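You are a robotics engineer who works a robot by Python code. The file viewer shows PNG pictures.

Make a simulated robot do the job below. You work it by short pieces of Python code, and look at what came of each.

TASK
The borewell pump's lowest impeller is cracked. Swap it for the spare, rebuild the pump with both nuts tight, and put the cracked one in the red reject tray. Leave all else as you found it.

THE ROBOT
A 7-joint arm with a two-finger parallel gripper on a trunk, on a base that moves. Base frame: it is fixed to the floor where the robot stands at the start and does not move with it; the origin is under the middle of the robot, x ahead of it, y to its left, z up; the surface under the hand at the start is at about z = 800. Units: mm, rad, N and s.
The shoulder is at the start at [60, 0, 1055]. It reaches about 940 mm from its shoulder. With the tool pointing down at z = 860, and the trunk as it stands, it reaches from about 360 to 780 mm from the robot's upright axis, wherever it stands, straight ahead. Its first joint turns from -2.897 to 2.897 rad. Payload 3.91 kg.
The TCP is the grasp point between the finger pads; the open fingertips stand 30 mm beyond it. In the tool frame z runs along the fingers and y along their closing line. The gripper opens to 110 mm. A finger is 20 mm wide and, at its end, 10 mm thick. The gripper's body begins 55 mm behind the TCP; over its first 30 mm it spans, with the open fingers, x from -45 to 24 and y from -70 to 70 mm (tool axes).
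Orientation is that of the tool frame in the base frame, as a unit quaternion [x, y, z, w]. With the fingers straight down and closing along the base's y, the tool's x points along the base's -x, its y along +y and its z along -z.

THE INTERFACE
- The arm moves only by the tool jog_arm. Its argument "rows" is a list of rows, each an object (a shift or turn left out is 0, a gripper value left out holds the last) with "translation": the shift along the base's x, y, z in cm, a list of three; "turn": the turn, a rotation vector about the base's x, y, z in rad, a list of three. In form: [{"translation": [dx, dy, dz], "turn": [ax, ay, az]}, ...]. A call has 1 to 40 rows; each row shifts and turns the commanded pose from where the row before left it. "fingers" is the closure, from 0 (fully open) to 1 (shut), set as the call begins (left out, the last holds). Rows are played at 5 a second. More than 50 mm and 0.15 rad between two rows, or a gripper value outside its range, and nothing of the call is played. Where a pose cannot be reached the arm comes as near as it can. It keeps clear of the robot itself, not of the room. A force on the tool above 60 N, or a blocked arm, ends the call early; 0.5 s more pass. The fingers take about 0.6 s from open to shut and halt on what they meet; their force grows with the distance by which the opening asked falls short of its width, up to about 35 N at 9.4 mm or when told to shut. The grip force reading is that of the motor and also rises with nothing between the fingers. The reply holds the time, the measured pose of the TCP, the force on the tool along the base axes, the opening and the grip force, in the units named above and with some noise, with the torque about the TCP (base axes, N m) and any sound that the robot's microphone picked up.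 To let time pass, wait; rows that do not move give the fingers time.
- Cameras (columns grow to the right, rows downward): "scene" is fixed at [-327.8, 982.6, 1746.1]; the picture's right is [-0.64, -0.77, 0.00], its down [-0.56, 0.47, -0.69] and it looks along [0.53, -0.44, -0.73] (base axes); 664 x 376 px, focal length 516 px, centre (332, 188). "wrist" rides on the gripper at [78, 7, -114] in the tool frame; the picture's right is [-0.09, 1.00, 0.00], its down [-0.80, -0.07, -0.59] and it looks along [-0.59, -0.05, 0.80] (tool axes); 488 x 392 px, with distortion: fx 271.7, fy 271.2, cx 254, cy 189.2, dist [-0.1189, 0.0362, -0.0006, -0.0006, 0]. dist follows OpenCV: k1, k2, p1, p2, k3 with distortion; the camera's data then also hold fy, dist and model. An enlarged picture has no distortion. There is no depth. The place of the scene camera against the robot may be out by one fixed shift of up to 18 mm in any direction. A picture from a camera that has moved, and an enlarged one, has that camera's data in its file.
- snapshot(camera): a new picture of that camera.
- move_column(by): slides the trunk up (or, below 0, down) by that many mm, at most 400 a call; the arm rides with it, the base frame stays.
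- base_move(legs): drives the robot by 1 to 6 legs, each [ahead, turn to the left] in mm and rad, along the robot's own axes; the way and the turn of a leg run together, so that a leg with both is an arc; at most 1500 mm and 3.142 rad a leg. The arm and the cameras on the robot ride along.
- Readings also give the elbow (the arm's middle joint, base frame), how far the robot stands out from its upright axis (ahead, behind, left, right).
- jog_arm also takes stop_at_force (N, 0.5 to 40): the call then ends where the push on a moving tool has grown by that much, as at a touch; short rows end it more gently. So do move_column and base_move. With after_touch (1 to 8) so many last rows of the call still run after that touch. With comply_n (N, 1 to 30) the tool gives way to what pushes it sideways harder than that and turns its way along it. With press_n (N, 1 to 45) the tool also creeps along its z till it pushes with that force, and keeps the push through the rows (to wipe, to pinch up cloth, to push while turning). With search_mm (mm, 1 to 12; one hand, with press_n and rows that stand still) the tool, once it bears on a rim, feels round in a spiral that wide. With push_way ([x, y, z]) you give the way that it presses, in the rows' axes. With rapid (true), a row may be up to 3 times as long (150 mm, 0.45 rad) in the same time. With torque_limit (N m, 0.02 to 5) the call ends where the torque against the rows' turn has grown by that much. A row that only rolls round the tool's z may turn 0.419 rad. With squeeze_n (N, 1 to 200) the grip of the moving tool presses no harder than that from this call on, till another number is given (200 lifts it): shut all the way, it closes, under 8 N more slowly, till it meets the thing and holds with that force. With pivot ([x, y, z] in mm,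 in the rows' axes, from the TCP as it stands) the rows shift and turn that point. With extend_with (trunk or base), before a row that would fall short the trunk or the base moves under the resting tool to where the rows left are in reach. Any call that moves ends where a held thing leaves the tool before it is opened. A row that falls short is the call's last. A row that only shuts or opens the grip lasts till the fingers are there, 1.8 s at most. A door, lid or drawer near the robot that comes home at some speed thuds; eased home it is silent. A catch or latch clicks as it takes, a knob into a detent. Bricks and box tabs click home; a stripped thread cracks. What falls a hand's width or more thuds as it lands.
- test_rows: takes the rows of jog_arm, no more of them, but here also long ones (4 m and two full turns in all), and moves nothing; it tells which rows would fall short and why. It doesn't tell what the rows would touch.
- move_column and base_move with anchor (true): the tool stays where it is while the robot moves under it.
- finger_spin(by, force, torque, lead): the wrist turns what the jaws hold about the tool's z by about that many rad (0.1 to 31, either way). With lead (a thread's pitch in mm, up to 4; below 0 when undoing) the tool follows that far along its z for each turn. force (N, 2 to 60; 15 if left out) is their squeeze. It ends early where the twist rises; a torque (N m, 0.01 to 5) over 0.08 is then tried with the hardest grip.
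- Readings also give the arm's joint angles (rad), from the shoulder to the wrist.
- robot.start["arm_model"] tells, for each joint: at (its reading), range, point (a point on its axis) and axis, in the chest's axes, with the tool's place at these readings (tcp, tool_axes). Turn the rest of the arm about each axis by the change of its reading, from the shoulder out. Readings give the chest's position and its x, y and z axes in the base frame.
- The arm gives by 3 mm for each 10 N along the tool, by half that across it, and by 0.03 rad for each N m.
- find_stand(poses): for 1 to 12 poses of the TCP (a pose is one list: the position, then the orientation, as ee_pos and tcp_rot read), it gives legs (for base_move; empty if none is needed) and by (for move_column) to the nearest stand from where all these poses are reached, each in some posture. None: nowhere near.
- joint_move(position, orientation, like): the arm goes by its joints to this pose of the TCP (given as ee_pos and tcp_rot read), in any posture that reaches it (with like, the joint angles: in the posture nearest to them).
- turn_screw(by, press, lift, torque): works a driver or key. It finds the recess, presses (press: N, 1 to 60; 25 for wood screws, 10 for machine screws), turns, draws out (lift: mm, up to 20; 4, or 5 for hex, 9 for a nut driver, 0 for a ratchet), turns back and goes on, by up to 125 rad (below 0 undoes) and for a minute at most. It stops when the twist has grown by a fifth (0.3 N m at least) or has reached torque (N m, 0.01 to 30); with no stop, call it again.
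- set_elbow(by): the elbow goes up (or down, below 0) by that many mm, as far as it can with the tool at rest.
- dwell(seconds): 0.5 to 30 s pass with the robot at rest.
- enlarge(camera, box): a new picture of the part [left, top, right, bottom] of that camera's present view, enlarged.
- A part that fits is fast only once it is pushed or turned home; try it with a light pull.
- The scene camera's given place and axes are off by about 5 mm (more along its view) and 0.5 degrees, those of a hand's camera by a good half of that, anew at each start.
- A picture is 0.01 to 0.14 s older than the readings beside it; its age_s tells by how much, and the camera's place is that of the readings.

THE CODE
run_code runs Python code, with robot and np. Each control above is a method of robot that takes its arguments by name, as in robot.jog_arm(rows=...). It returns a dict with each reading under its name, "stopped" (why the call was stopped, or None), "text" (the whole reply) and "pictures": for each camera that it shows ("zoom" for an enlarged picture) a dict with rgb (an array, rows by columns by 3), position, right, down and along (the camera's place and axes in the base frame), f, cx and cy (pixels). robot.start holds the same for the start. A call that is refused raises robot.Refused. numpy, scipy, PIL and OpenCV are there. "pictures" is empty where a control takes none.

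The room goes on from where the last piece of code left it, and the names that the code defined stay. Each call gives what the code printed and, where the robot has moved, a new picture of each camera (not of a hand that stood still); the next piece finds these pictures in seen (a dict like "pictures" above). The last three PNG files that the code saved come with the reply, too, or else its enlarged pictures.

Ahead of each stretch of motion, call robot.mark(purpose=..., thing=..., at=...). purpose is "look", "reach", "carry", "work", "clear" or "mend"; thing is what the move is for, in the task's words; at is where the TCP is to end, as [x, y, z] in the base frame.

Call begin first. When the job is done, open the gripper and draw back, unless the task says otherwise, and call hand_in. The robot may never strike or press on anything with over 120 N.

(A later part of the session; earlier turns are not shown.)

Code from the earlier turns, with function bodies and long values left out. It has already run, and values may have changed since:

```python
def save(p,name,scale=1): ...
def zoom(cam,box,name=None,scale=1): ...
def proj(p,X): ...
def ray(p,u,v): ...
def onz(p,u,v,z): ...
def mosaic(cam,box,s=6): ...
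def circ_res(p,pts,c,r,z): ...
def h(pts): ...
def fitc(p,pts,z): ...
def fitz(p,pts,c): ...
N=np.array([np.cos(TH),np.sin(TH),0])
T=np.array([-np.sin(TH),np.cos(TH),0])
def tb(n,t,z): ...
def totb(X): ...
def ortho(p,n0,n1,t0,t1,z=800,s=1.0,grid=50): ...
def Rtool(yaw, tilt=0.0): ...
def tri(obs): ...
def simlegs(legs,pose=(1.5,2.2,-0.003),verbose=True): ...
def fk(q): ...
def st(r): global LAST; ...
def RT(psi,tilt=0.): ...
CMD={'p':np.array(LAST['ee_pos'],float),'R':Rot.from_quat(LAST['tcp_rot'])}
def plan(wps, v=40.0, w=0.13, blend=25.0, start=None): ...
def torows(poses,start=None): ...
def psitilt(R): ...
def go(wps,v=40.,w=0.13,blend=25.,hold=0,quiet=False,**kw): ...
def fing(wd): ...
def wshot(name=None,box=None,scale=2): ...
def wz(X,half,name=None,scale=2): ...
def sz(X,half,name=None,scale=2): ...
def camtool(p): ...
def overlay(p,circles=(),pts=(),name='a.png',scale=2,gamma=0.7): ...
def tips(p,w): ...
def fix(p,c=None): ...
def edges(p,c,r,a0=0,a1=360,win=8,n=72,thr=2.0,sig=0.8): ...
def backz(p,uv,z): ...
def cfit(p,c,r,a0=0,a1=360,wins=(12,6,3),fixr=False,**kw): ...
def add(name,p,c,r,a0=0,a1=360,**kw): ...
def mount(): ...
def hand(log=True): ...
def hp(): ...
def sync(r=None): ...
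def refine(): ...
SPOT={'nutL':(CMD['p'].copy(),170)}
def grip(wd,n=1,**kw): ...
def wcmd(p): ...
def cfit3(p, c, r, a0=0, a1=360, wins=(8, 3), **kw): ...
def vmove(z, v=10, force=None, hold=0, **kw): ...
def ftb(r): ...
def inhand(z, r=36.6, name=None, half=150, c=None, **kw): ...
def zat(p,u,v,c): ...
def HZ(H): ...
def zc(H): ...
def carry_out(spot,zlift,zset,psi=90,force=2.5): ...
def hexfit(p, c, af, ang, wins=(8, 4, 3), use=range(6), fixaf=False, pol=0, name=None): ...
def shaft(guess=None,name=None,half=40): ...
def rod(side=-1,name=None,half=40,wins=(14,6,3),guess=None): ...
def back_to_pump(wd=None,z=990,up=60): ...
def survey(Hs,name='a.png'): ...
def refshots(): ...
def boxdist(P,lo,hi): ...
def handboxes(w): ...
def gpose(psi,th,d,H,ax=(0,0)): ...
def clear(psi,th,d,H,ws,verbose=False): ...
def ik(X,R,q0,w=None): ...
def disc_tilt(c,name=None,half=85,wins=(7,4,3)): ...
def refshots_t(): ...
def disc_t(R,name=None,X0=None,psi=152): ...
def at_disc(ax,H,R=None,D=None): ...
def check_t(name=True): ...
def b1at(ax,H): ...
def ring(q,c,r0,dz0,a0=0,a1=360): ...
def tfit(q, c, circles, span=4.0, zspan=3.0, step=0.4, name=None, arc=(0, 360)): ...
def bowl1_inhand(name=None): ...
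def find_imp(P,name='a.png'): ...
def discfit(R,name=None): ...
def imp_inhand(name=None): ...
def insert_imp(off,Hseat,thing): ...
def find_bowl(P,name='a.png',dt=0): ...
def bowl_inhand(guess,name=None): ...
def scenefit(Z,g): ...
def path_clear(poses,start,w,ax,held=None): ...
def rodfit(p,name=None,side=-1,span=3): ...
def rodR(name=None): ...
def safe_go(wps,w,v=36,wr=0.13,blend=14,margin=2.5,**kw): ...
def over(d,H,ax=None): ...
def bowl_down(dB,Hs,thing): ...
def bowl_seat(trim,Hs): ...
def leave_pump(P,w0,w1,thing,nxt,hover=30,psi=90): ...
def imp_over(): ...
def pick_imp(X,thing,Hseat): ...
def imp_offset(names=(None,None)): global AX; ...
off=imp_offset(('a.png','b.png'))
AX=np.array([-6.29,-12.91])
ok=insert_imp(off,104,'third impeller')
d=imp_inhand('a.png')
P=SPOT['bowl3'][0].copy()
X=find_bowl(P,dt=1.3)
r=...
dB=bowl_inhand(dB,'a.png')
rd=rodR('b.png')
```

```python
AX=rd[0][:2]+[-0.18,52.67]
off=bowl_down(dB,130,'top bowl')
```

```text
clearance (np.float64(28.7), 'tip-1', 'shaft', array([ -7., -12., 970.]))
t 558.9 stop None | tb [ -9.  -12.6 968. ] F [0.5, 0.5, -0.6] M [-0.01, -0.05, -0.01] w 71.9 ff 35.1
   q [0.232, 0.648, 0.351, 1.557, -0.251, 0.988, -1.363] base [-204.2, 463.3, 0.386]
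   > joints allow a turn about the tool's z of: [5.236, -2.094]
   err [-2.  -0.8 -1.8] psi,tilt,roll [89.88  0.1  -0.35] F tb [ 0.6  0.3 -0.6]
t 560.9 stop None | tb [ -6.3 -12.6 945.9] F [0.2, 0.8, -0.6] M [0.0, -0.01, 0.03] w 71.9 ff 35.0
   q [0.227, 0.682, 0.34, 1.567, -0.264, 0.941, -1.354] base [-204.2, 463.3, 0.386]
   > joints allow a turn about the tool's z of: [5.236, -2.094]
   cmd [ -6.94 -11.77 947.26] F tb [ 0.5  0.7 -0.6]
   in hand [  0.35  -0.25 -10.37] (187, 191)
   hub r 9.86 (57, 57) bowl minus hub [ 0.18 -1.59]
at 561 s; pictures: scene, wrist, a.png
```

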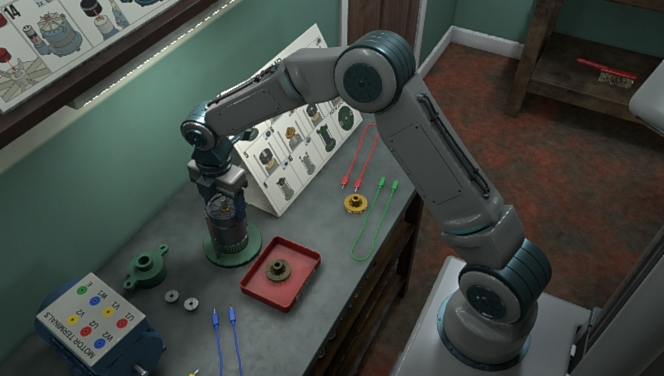

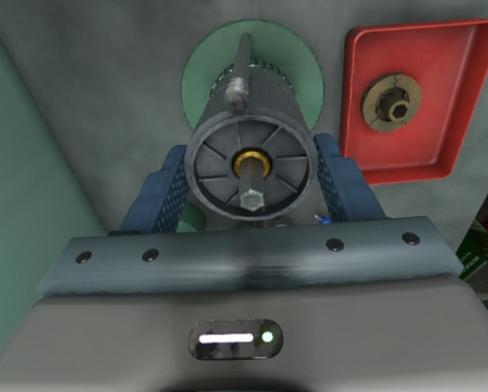

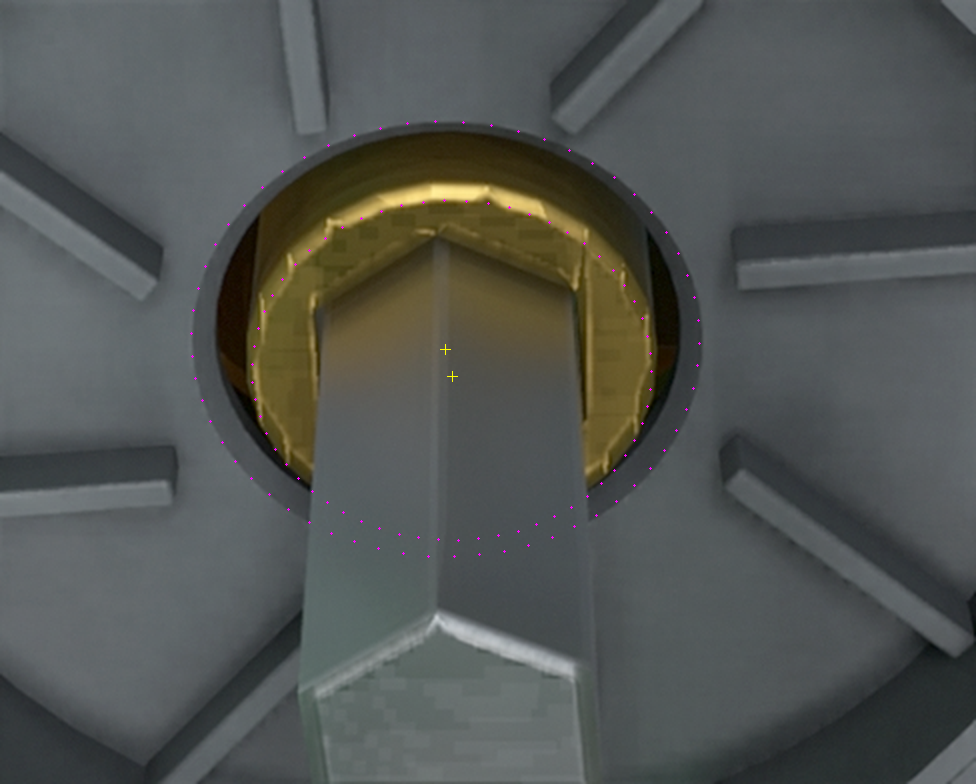

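```python
d=bowl_inhand(dB);Xb=CMD['p']+d
rd=rodR('a.png');print(rd, 'bowl-axis',totb(Xb)[:2]-(rd[0][:2]+[-0.18,52.67]))
q=fix(wcmd(wz(tb(*AX,zc(160)),42)))
hs=hexfit(q,tb(*AX,zc(160)),12,0,wins=(20,8,4),name='b.png');print(totb(hs[0]),hs[1:], totb(Xb)-totb(hs[0]))
print(totb(hand()[0]),totb(CMD['p']))
```

```text
in hand [  0.35  -0.25 -10.37] (188, 191)
(array([ -6.76563634, -64.13417286, 980.4       ]), np.float64(2.9584495795509347), (31, 31)) bowl-axis [ 0.35603214 -0.55889882]
[ -7.04917573 -11.08340203 961.4       ] (np.float64(10.628655600388905), np.float64(0.05129173747133997), (53, 54)) [  0.45957152  -0.93966964 -24.505046  ]
[ -6.35219834 -14.17973626 945.77737085] [ -6.9431969  -11.77130274 947.26026825]
at 561 s; pictures: a.png, b.png
```

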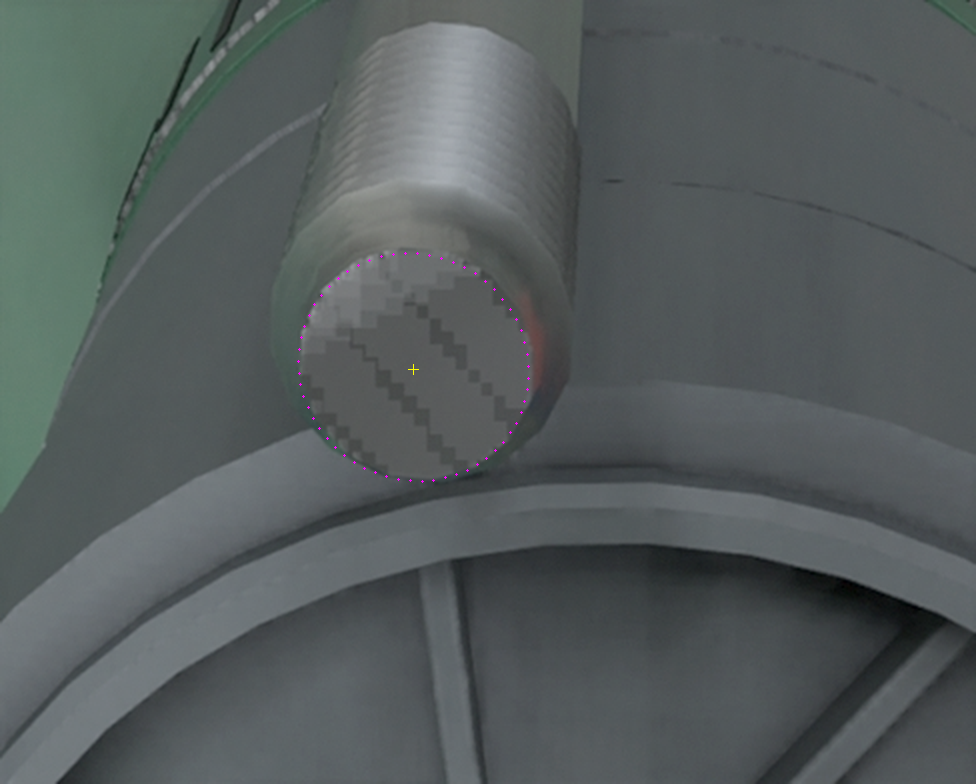

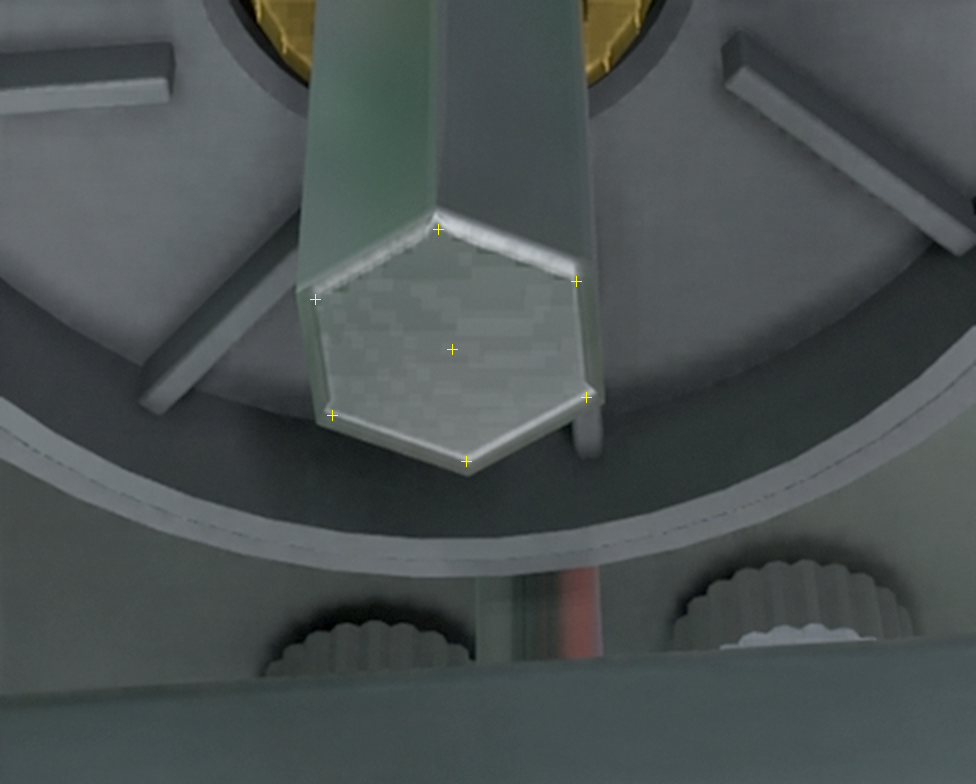

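```python
bowl_seat([0.3,-0.6],130)
wz(CMD['p']+dB,120,'a.png');sz(tb(-13,-19,890),55,'b.png')
```

```text
t 563.2 stop stopped in row 9: the force on the tool changed by as much as was asked; the commanded pose now lies on the row's line, as far along as the tool got | tb [ -7.6 -13.5 941.4] F [-0.4, -0.7, 0.7] M [-0.04, -0.01, -0.03] w 71.9 ff 35.5
   q [0.225, 0.686, 0.339, 1.574, -0.267, 0.93, -1.351] base [-204.2, 463.3, 0.386]
   > joints allow a turn about the tool's z of: [5.236, -2.094]
   > stopped in row 9: the force on the tool changed by as much as was asked; the commanded pose now lies on the row's line, as far along as the tool got
   err [-0.1 -0.4 -0. ] psi,tilt,roll [ 8.988e+01  3.000e-02 -2.500e-01] F tb [-0.6 -0.5  0.7]
   in hand [  0.28  -0.25 -10.44] (184, 189)
went 5.827390182564727 shoulder H 129.59587626271912
at 563 s; pictures: scene, wrist, a.png, b.png
```

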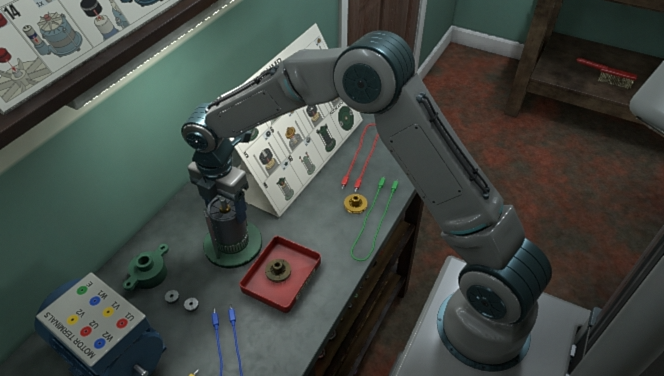

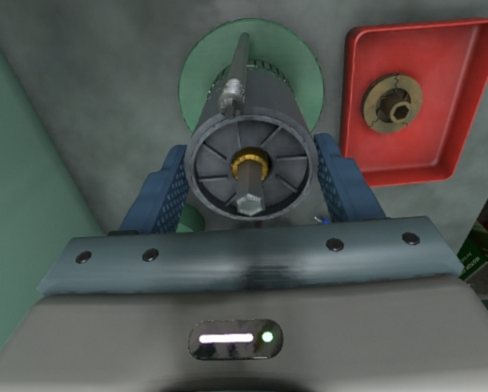

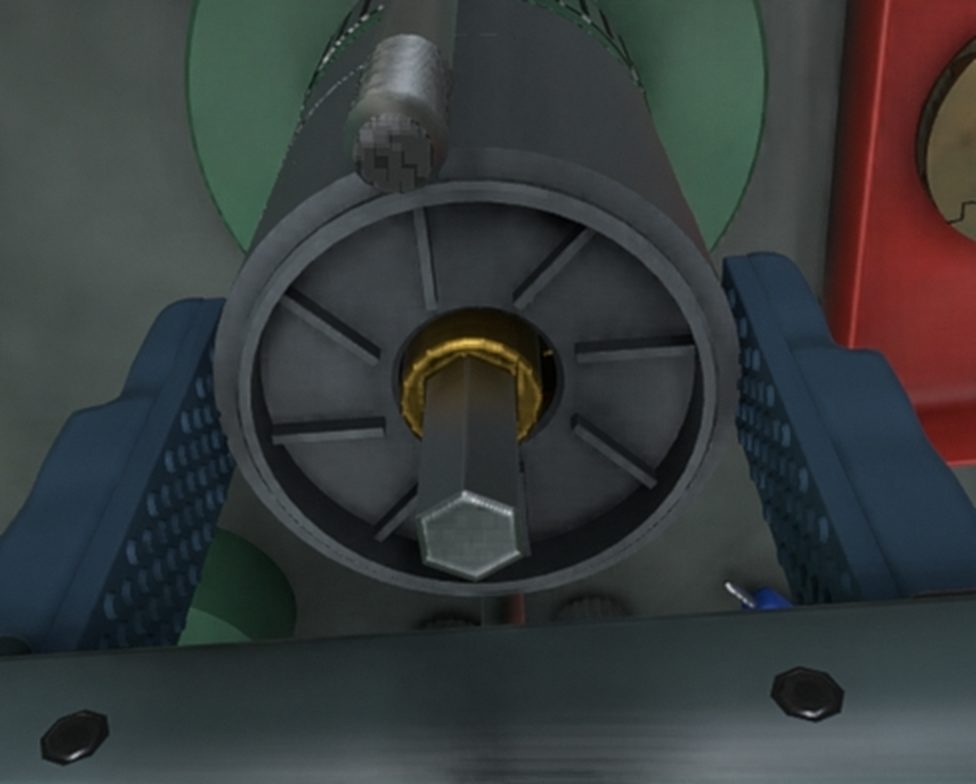

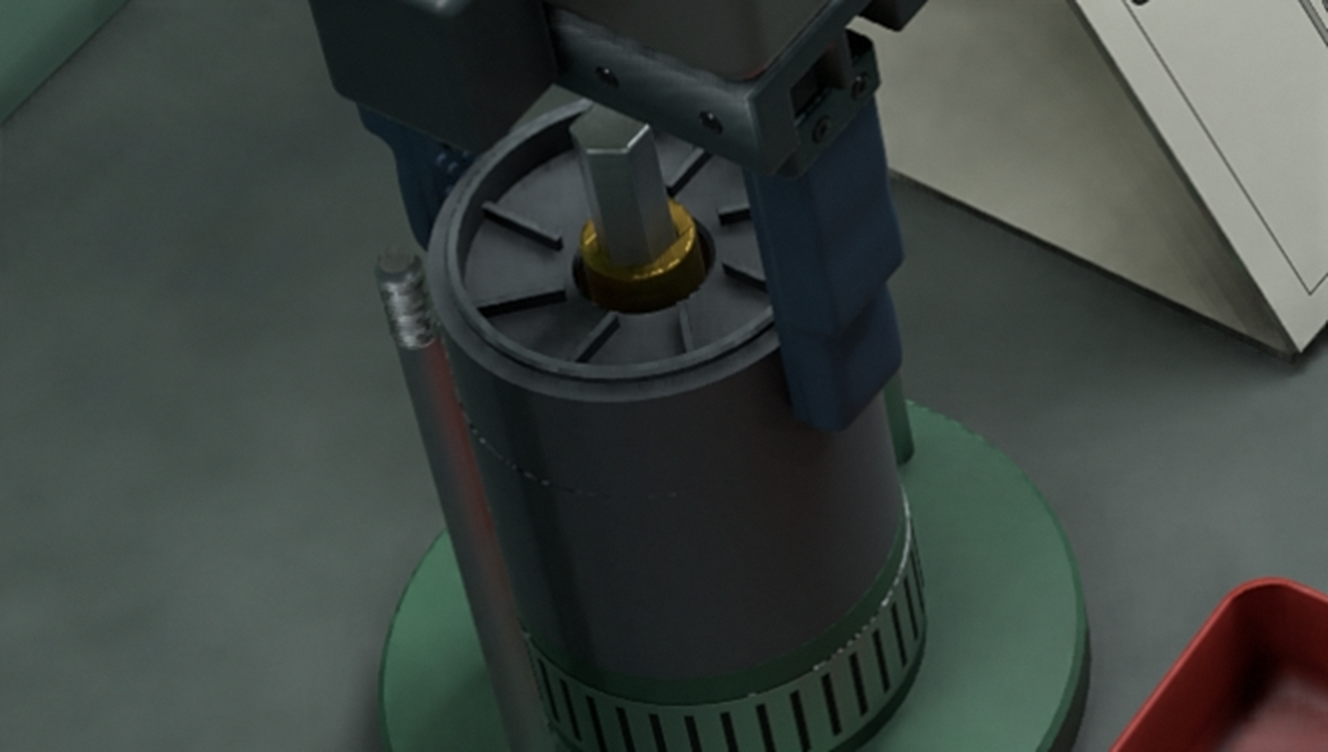

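```python
d=bowl_inhand(dB);Xb=CMD['p']+d
q=fix(wcmd(wz(Xb+[0,0,30],42)))
hs=hexfit(q,Xb+[0,0,30]+0.7*N,10.6,0,wins=(20,8,4),name='b.png');print(totb(hs[0]),hs[1:], totb(Xb)-totb(hs[0]))
rd=rodR('a.png');print(rd, 'bowl-axis',totb(Xb)[:2]-(rd[0][:2]+[-0.18,52.67]))
q=fix(wcmd(wz(Xb+[0,0,-52]-36*T,75,'c.png')))
```

```text
in hand [  0.28  -0.25 -10.44] (183, 188)
[ -6.65697745 -14.09421645 960.99291191] (np.float64(10.505808405354085), np.float64(0.332609300884315), (52, 54)) [ -0.61794228   0.76675265 -30.        ]
(array([ -6.72243385, -66.88610103, 980.4       ]), np.float64(2.9436339436053465), (26, 26)) bowl-axis [-0.37248588  0.88863723]
at 563 s; pictures: b.png, a.png, c.png
```

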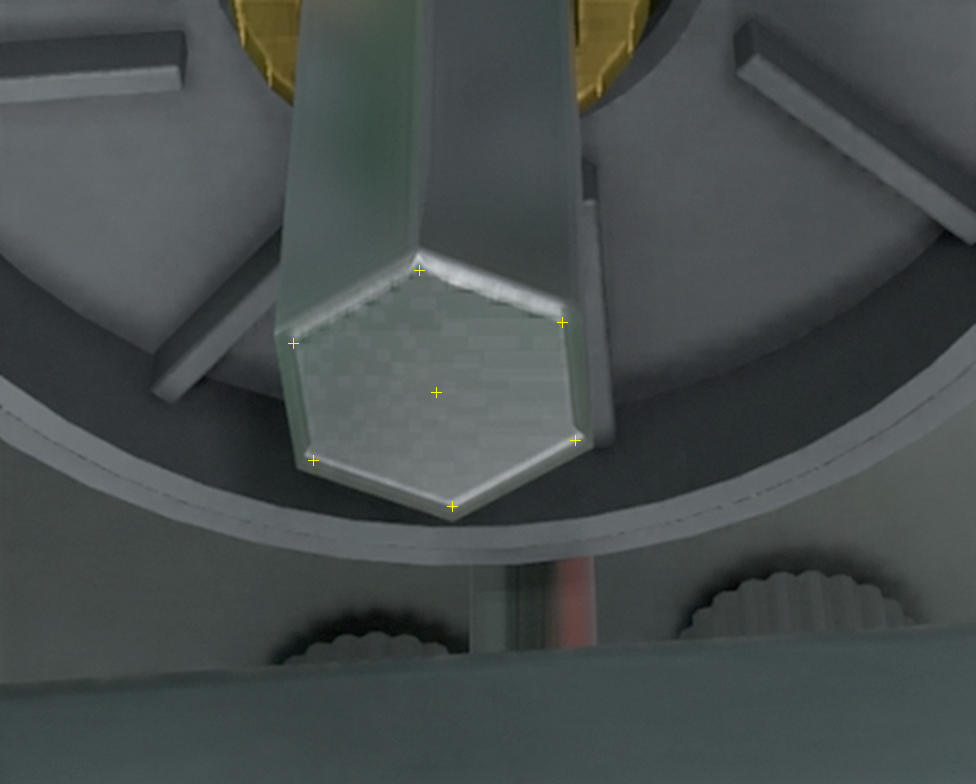

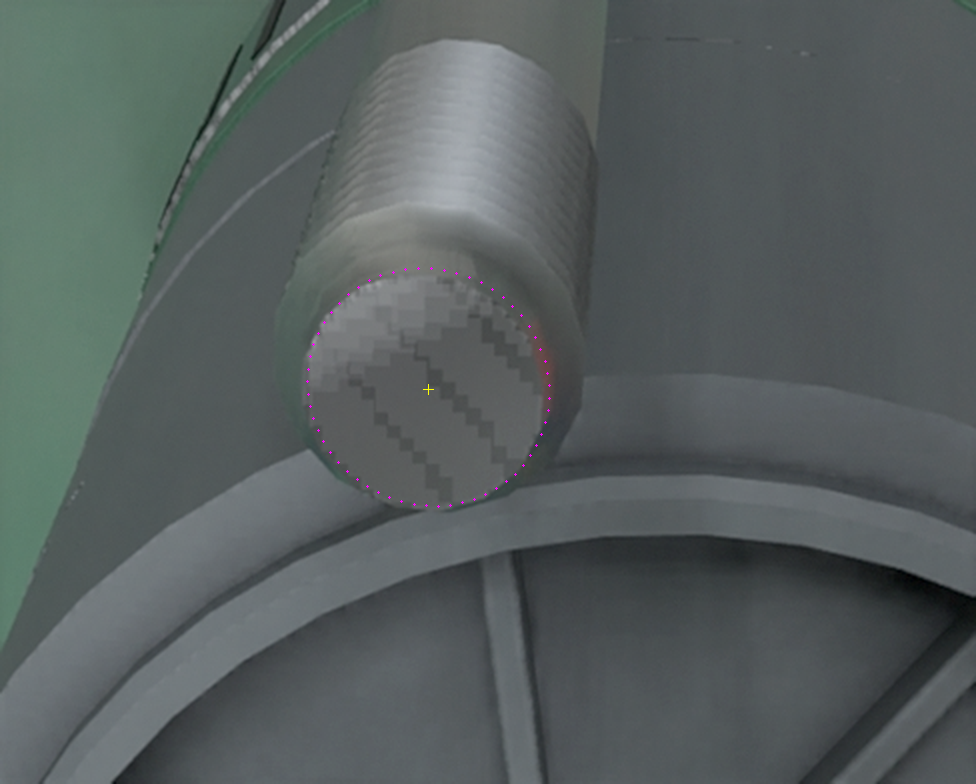

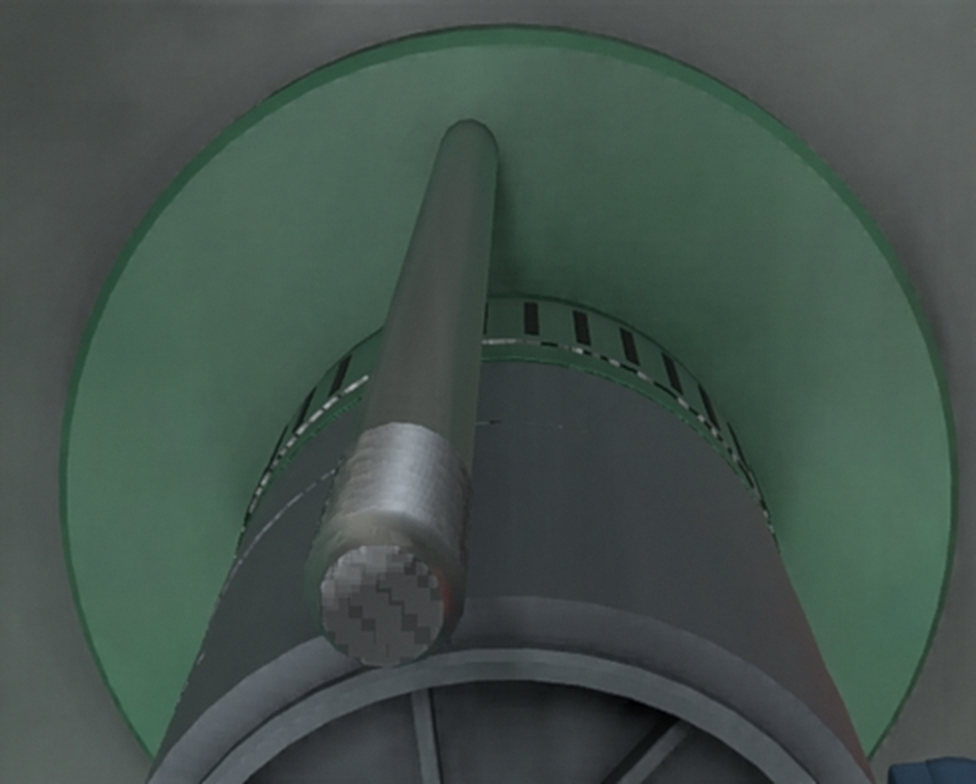

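```python
P=SPOT['imp4'][0].copy()
r=leave_pump(P,82,34,'top bowl','top impeller',hover=28)
X=find_imp(P)
sz(tb(-13,-19,890),55,'b.png')
```

```text
t 563.7 stop None | tb [ -7.6 -13.4 941.2] F [0.0, 0.4, 0.0] M [0.03, 0.03, -0.02] w 81.7 ff 0.1
   q [0.225, 0.686, 0.339, 1.574, -0.267, 0.93, -1.351] base [-204.2, 463.3, 0.386]
   > mean force: [-0.04, 0.14, 0.48]
   > joints allow a turn about the tool's z of: [5.236, -2.094]
t 565.2 stop None | tb [  -7.7  -10.9 1031.2] F [-0.4, -0.3, 1.0] M [0.0, 0.03, -0.01] w 81.7 ff 0.1
   q [0.243, 0.578, 0.372, 1.484, -0.223, 1.122, -1.388] base [-204.2, 463.3, 0.386]
   > joints allow a turn about the tool's z of: [5.236, -2.094]
   err [-0.1  2.1 -0.8] psi,tilt,roll [90.19  0.   -0.  ] F tb [-0.5 -0.1  1. ]
   clearance (np.float64(22.1), 'tip-1', 'rodR', array([ -46.,  -63., 1034.]))
t 568.4 stop None | tb [-199.4 -254.   870.7] F [0.6, -0.3, -0.8] M [-0.01, 0.0, 0.01] w 33.6 ff 0.1
   q [0.759, 0.553, 0.225, 2.082, -0.225, 0.524, -1.932] base [-204.2, 463.3, 0.386]
   > mean force: [0.33, -0.98, -0.47]
   > joints allow a turn about the tool's z of: [6.109, -1.92]
   err [-2.4  1.  -1.9] psi,tilt,roll [90.29 -0.16  0.44] F tb [ 0.4 -0.5 -0.8]
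   impeller [-195.36 -256.9   811.35] (115, 119)
at 568 s; pictures: scene, wrist, a.png, b.png
```

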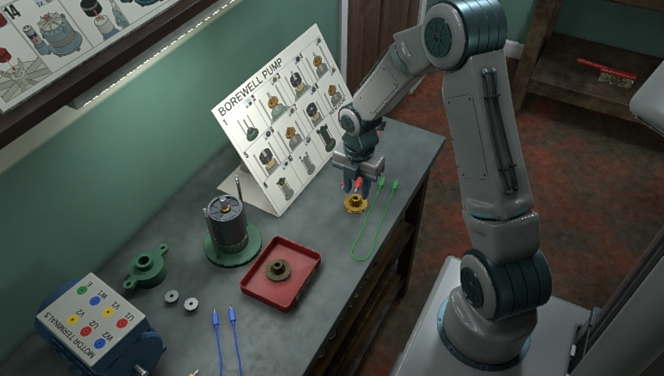

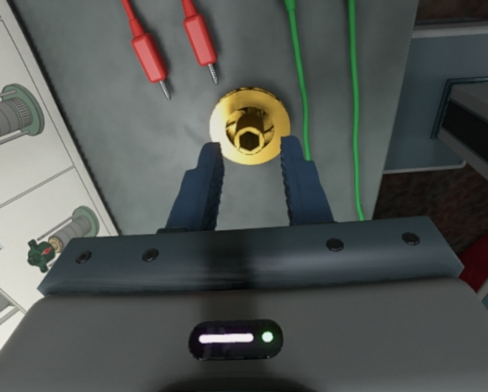

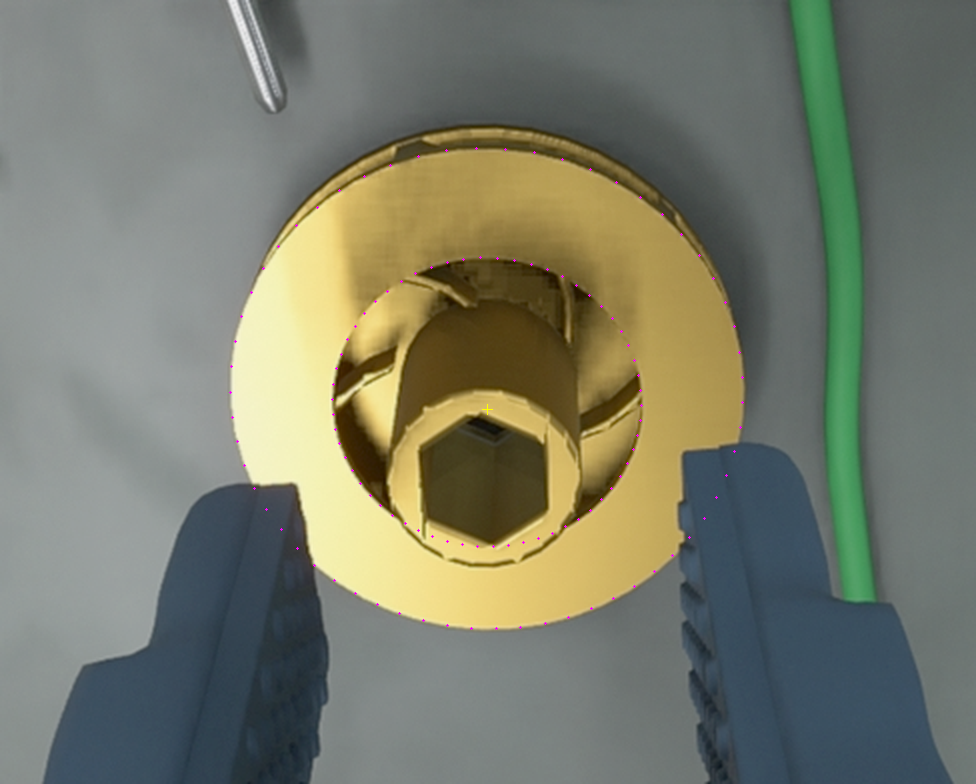

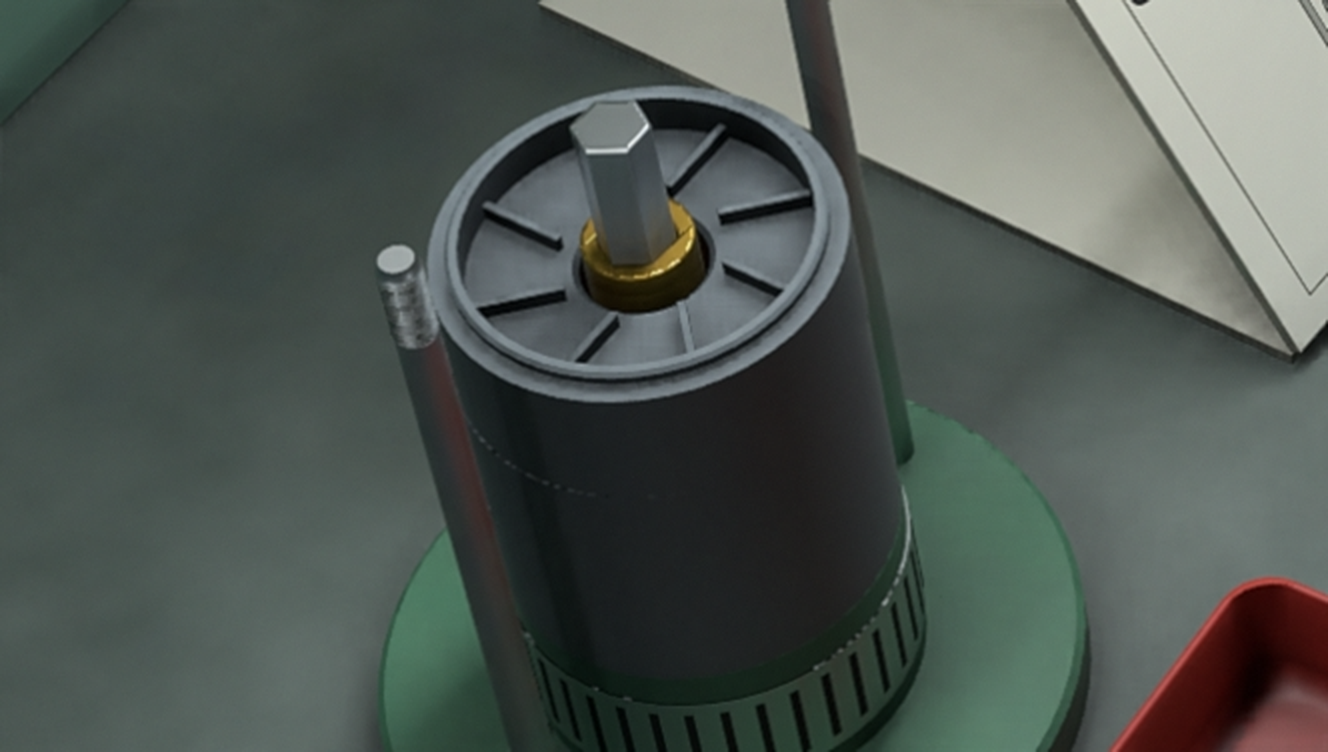

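```python
AX=np.array([-6.7,-13.6])
pick_imp(X-[0,0,0.5],'top impeller',130)
off=imp_offset(('a.png','b.png'))
```

```text
t 569.8 stop None | tb [-196.3 -256.1  846.1] F [0.1, 0.4, 0.2] M [-0.01, -0.02, -0.04] w 33.6 ff 0.0
   q [0.742, 0.616, 0.204, 2.07, -0.246, 0.473, -1.916] base [-204.2, 463.3, 0.386]
   > joints allow a turn about the tool's z of: [6.109, -1.92]
   err [-0.7  0.8  0.2] psi,tilt,roll [90.29 -0.16  0.44] F tb [0.2 0.3 0.2]
t 571.0 stop None | tb [-196.5 -256.   846.2] F [-0.7, -0.4, 0.4] M [-0.06, 0.07, -0.01] w 18.8 ff 35.1
   q [0.742, 0.616, 0.202, 2.07, -0.246, 0.476, -1.916] base [-204.2, 463.3, 0.386]
   > mean force: [-0.32, 0.08, 0.72]
   > joints allow a turn about the tool's z of: [6.109, -1.92]
t 573.1 stop None | tb [-195.  -255.4  869.4] F [0.8, -0.3, -1.5] M [0.01, -0.02, 0.02] w 18.8 ff 34.9
   q [0.761, 0.564, 0.227, 2.07, -0.23, 0.527, -1.93] base [-204.2, 463.3, 0.386]
   > joints allow a turn about the tool's z of: [6.109, -1.92]
   cmd [-195.56 -256.9   869.85] F tb [ 0.6 -0.6 -1.5]
   in hand [  0.27   1.13 -35.54] (57, 59)
   clearance (np.float64(22.2), 'tip-1', 'shaft', array([  -7.,  -15., 1013.]))
t 576.9 stop None | tb [  -6.8  -13.4 1013.3] F [0.1, -0.1, -1.2] M [-0.04, -0.03, 0.0] w 18.8 ff 34.9
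   q [0.255, 0.595, 0.38, 1.511, -0.237, 1.075, -1.382] base [-204.2, 463.3, 0.386]
   > mean force: [0.24, 0.11, -1.1]
   > joints allow a turn about the tool's z of: [5.236, -2.094]
   err [0.1 1.3 0.4] psi,tilt,roll [90.29 -0.1   0.35] F tb [ 0.1 -0.1 -1.2]
   in hand [  0.27   1.12 -35.49] (55, 58)
   rod [ -7.3  -67.15 980.4 ] 2.95 (72, 72) axis [ -7.48 -14.48] offset [0.78 0.88] hex -1.6 (44, 46) hub-disc [ 0.    0.47 16.  ]
at 577 s; pictures: scene, wrist, a.png, b.png
```

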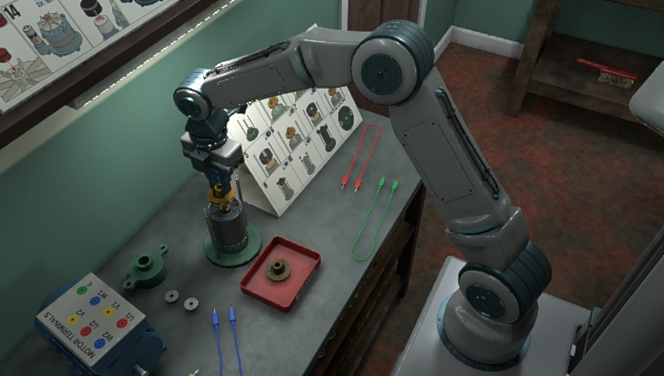

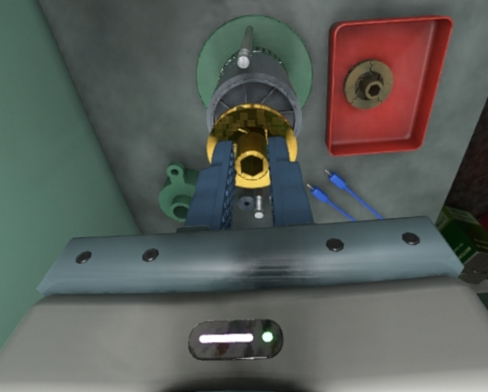

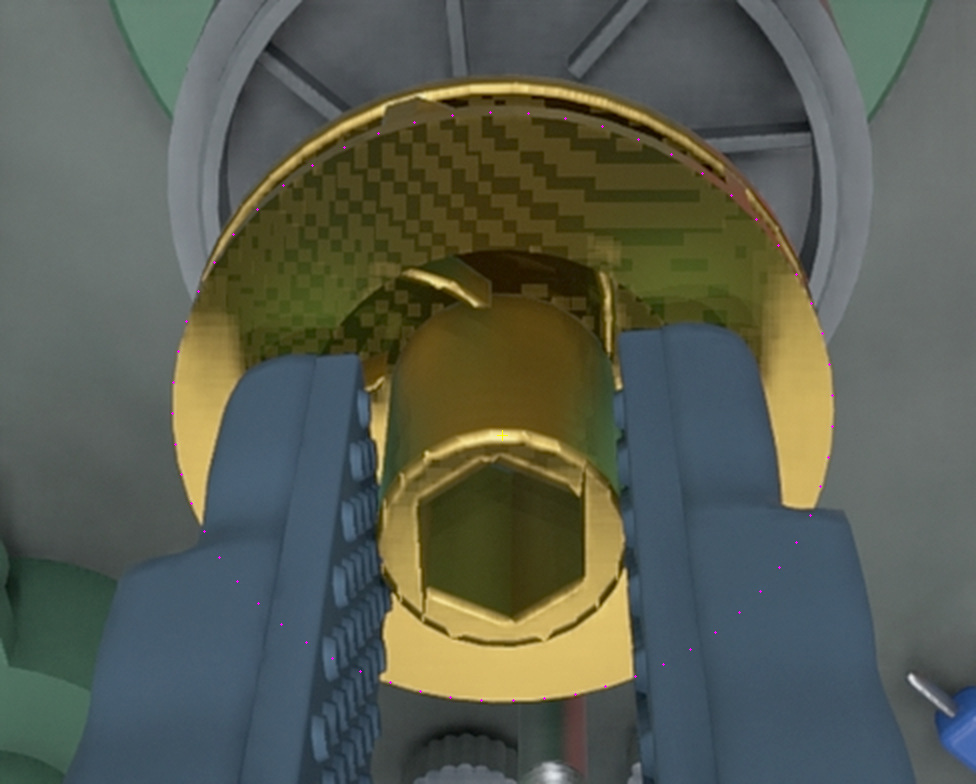

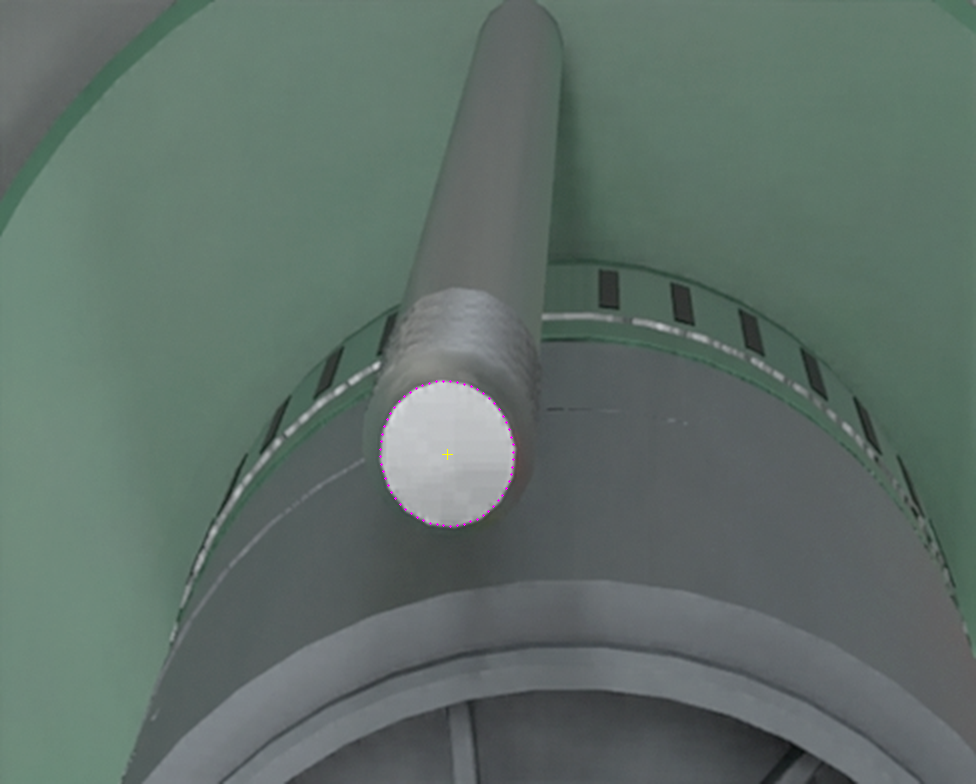

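```python
AX=np.array([-7.3,-14.2])
ok=insert_imp(off,130,'top impeller');print(ok)
d=imp_inhand('a.png');print('disc H',CMD['p'][2]+d[2]-801.4)
sz(tb(105,140,830)-0*N,60,'b.png')
```

```text
t 579.4 stop None | tb [ -7.4 -14.1 999.9] F [1.4, 1.8, -0.6] M [0.05, -0.09, 0.01] w 18.8 ff 35.0
   q [0.253, 0.609, 0.375, 1.532, -0.244, 1.04, -1.377] base [-204.2, 463.3, 0.386]
   > joints allow a turn about the tool's z of: [5.236, -2.094]
   err [0.3 1.5 1. ] psi,tilt,roll [90.45 -0.19  0.28] F tb [ 2.   1.2 -0.6]
t 580.7 stop None | tb [ -7.3 -15.1 982.6] F [0.6, 1.7, -0.3] M [0.03, 0.0, -0.01] w 18.8 ff 35.0
   q [0.25, 0.63, 0.368, 1.546, -0.253, 1.007, -1.372] base [-204.2, 463.3, 0.386]
   > joints allow a turn about the tool's z of: [5.236, -2.094]
   cmd [ -7.75 -15.6  982.94] F tb [ 1.2  1.4 -0.3]
t 582.8 stop stopped in row 8: the force on the tool changed by as much as was asked; the commanded pose now lies on the row's line, as far along as the tool got | tb [ -7.8 -14.9 975.7] F [0.2, -0.1, 0.3] M [0.02, 0.0, 0.0] w 18.8 ff 34.9
   q [0.246, 0.641, 0.367, 1.55, -0.257, 0.997, -1.368] base [-204.2, 463.3, 0.386]
   > joints allow a turn about the tool's z of: [5.236, -2.094]
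   > stopped in row 8: the force on the tool changed by as much as was asked; the commanded pose now lies on the row's line, as far along as the tool got
   cmd [ -7.75 -15.6  976.1 ] F tb [ 0.1 -0.2  0.3]
went 36.84262749504694 of 36
True
   in hand [  0.28   1.07 -35.4 ] (56, 59)
disc H 139.2990344977427
at 583 s; pictures: scene, wrist, a.png, b.png
```

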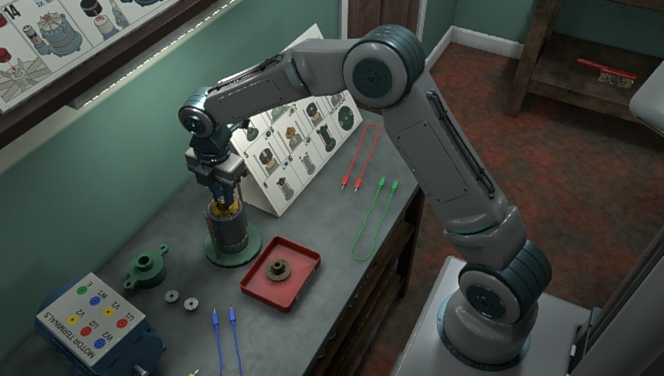

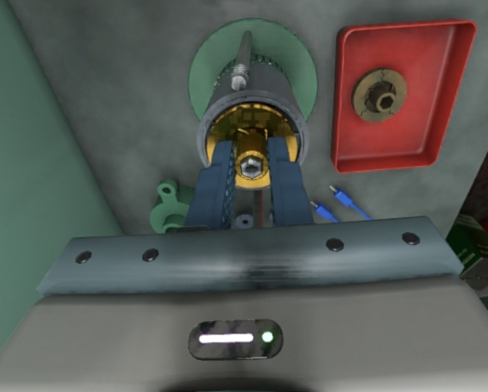

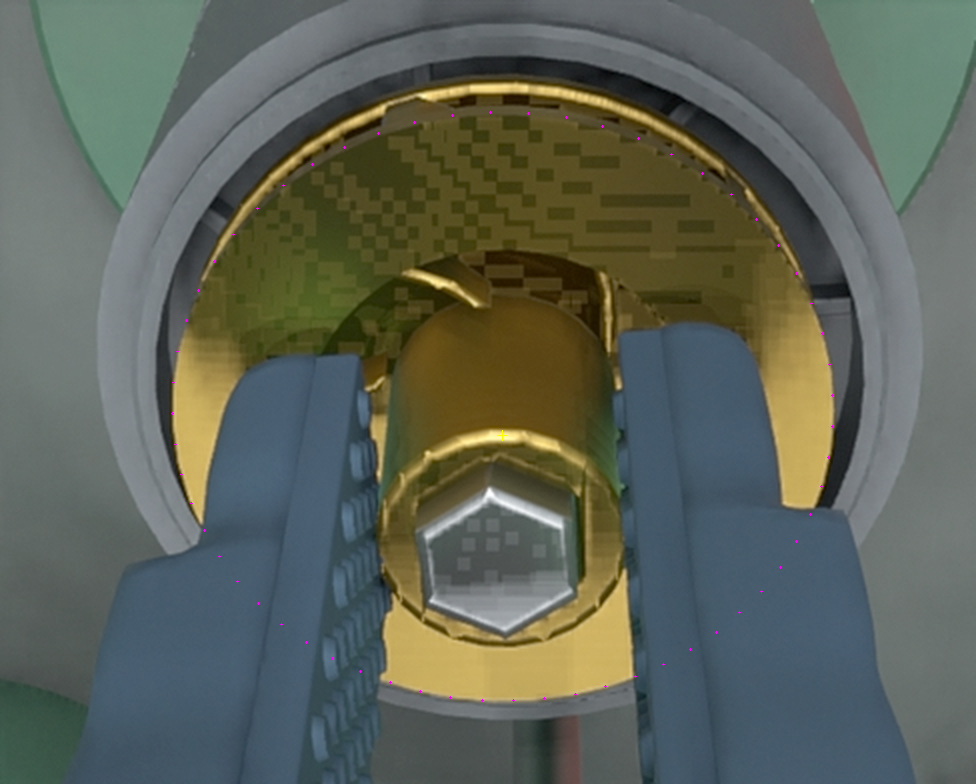

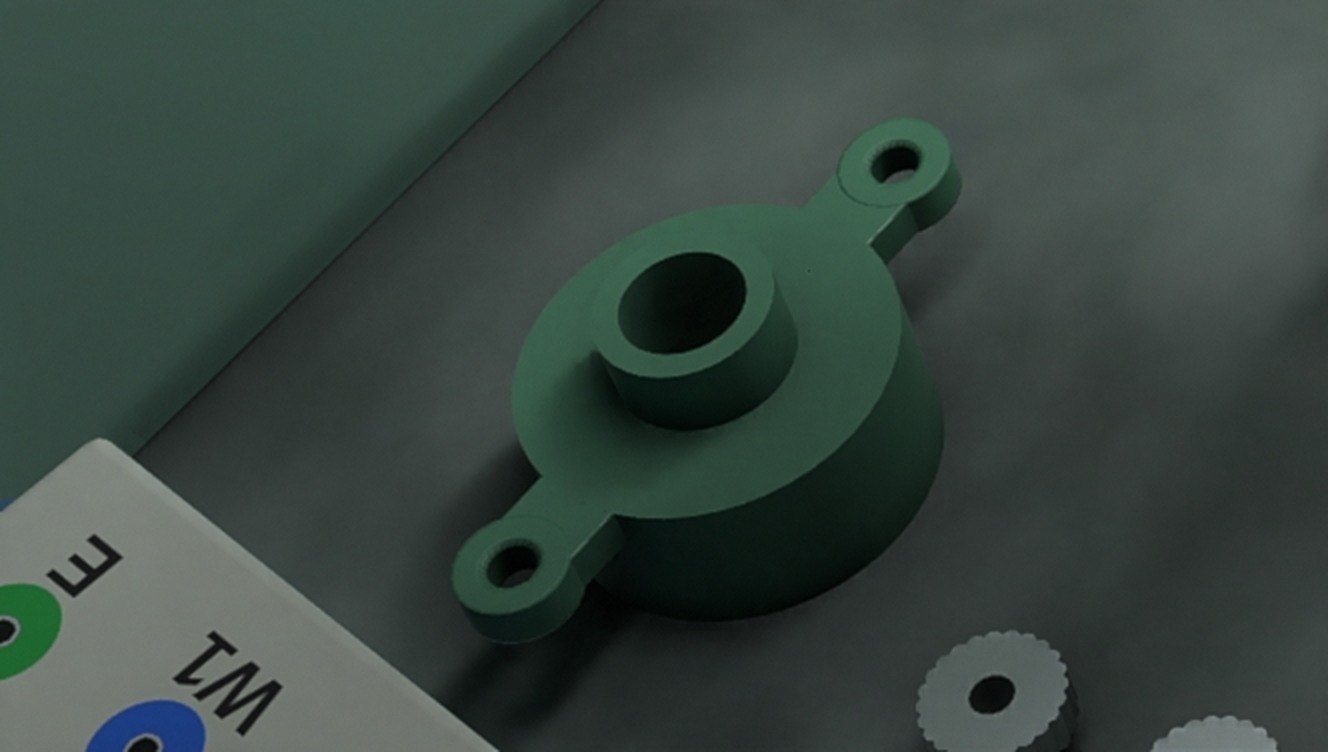

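```python
P=SPOT['head'][0].copy()
robot.mark(purpose='clear',thing='top impeller',at=(CMD['p']*[1,1,0]+[0,0,1036]).tolist())
grip(34)
top=CMD['p'].copy();top[2]=1038
robot.mark(purpose='reach',thing='pump head',at=P.tolist())
r=safe_go([(top,RT(90)),(tb(30,140,1024),RT(90)),(tb(105,140,900),RT(90)),(P+[0,0,36],RT(90))],88,v=28,blend=14,hold=2,fingers=fing(88))
c=P.copy();c[2]=zc(36)
q=fix(wcmd(wz(c,150,'b.png')))
wshot('c.png')
```

```text
t 583.4 stop None | tb [ -6.5 -16.4 976.4] F [0.1, -0.6, 0.0] M [0.02, 0.02, -0.02] w 33.9 ff 0.1
   q [0.248, 0.639, 0.367, 1.555, -0.257, 0.995, -1.368] base [-204.2, 463.3, 0.386]
   > mean force: [0.0, 0.22, 0.07]
   > joints allow a turn about the tool's z of: [5.236, -2.094]
   clearance (np.float64(32.8), 'tip1', 'rodL', array([  10.,   58., 1031.]))
t 587.1 stop None | tb [105.  142.4 873.3] F [0.1, -0.6, 0.1] M [0.04, 0.01, 0.01] w 88.2 ff 0.0
   q [-0.096, 1.141, 0.33, 0.867, -0.325, 1.173, -1.194] base [-204.2, 463.3, 0.386]
   > mean force: [-0.07, -0.13, -0.61]
   > joints allow a turn about the tool's z of: [4.538, -1.92]
   err [-0.1  2.  -2. ] psi,tilt,roll [ 9.013e+01  6.000e-02 -9.000e-02] F tb [-0.1 -0.6  0.1]
at 587 s; pictures: scene, wrist, b.png, c.png
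```

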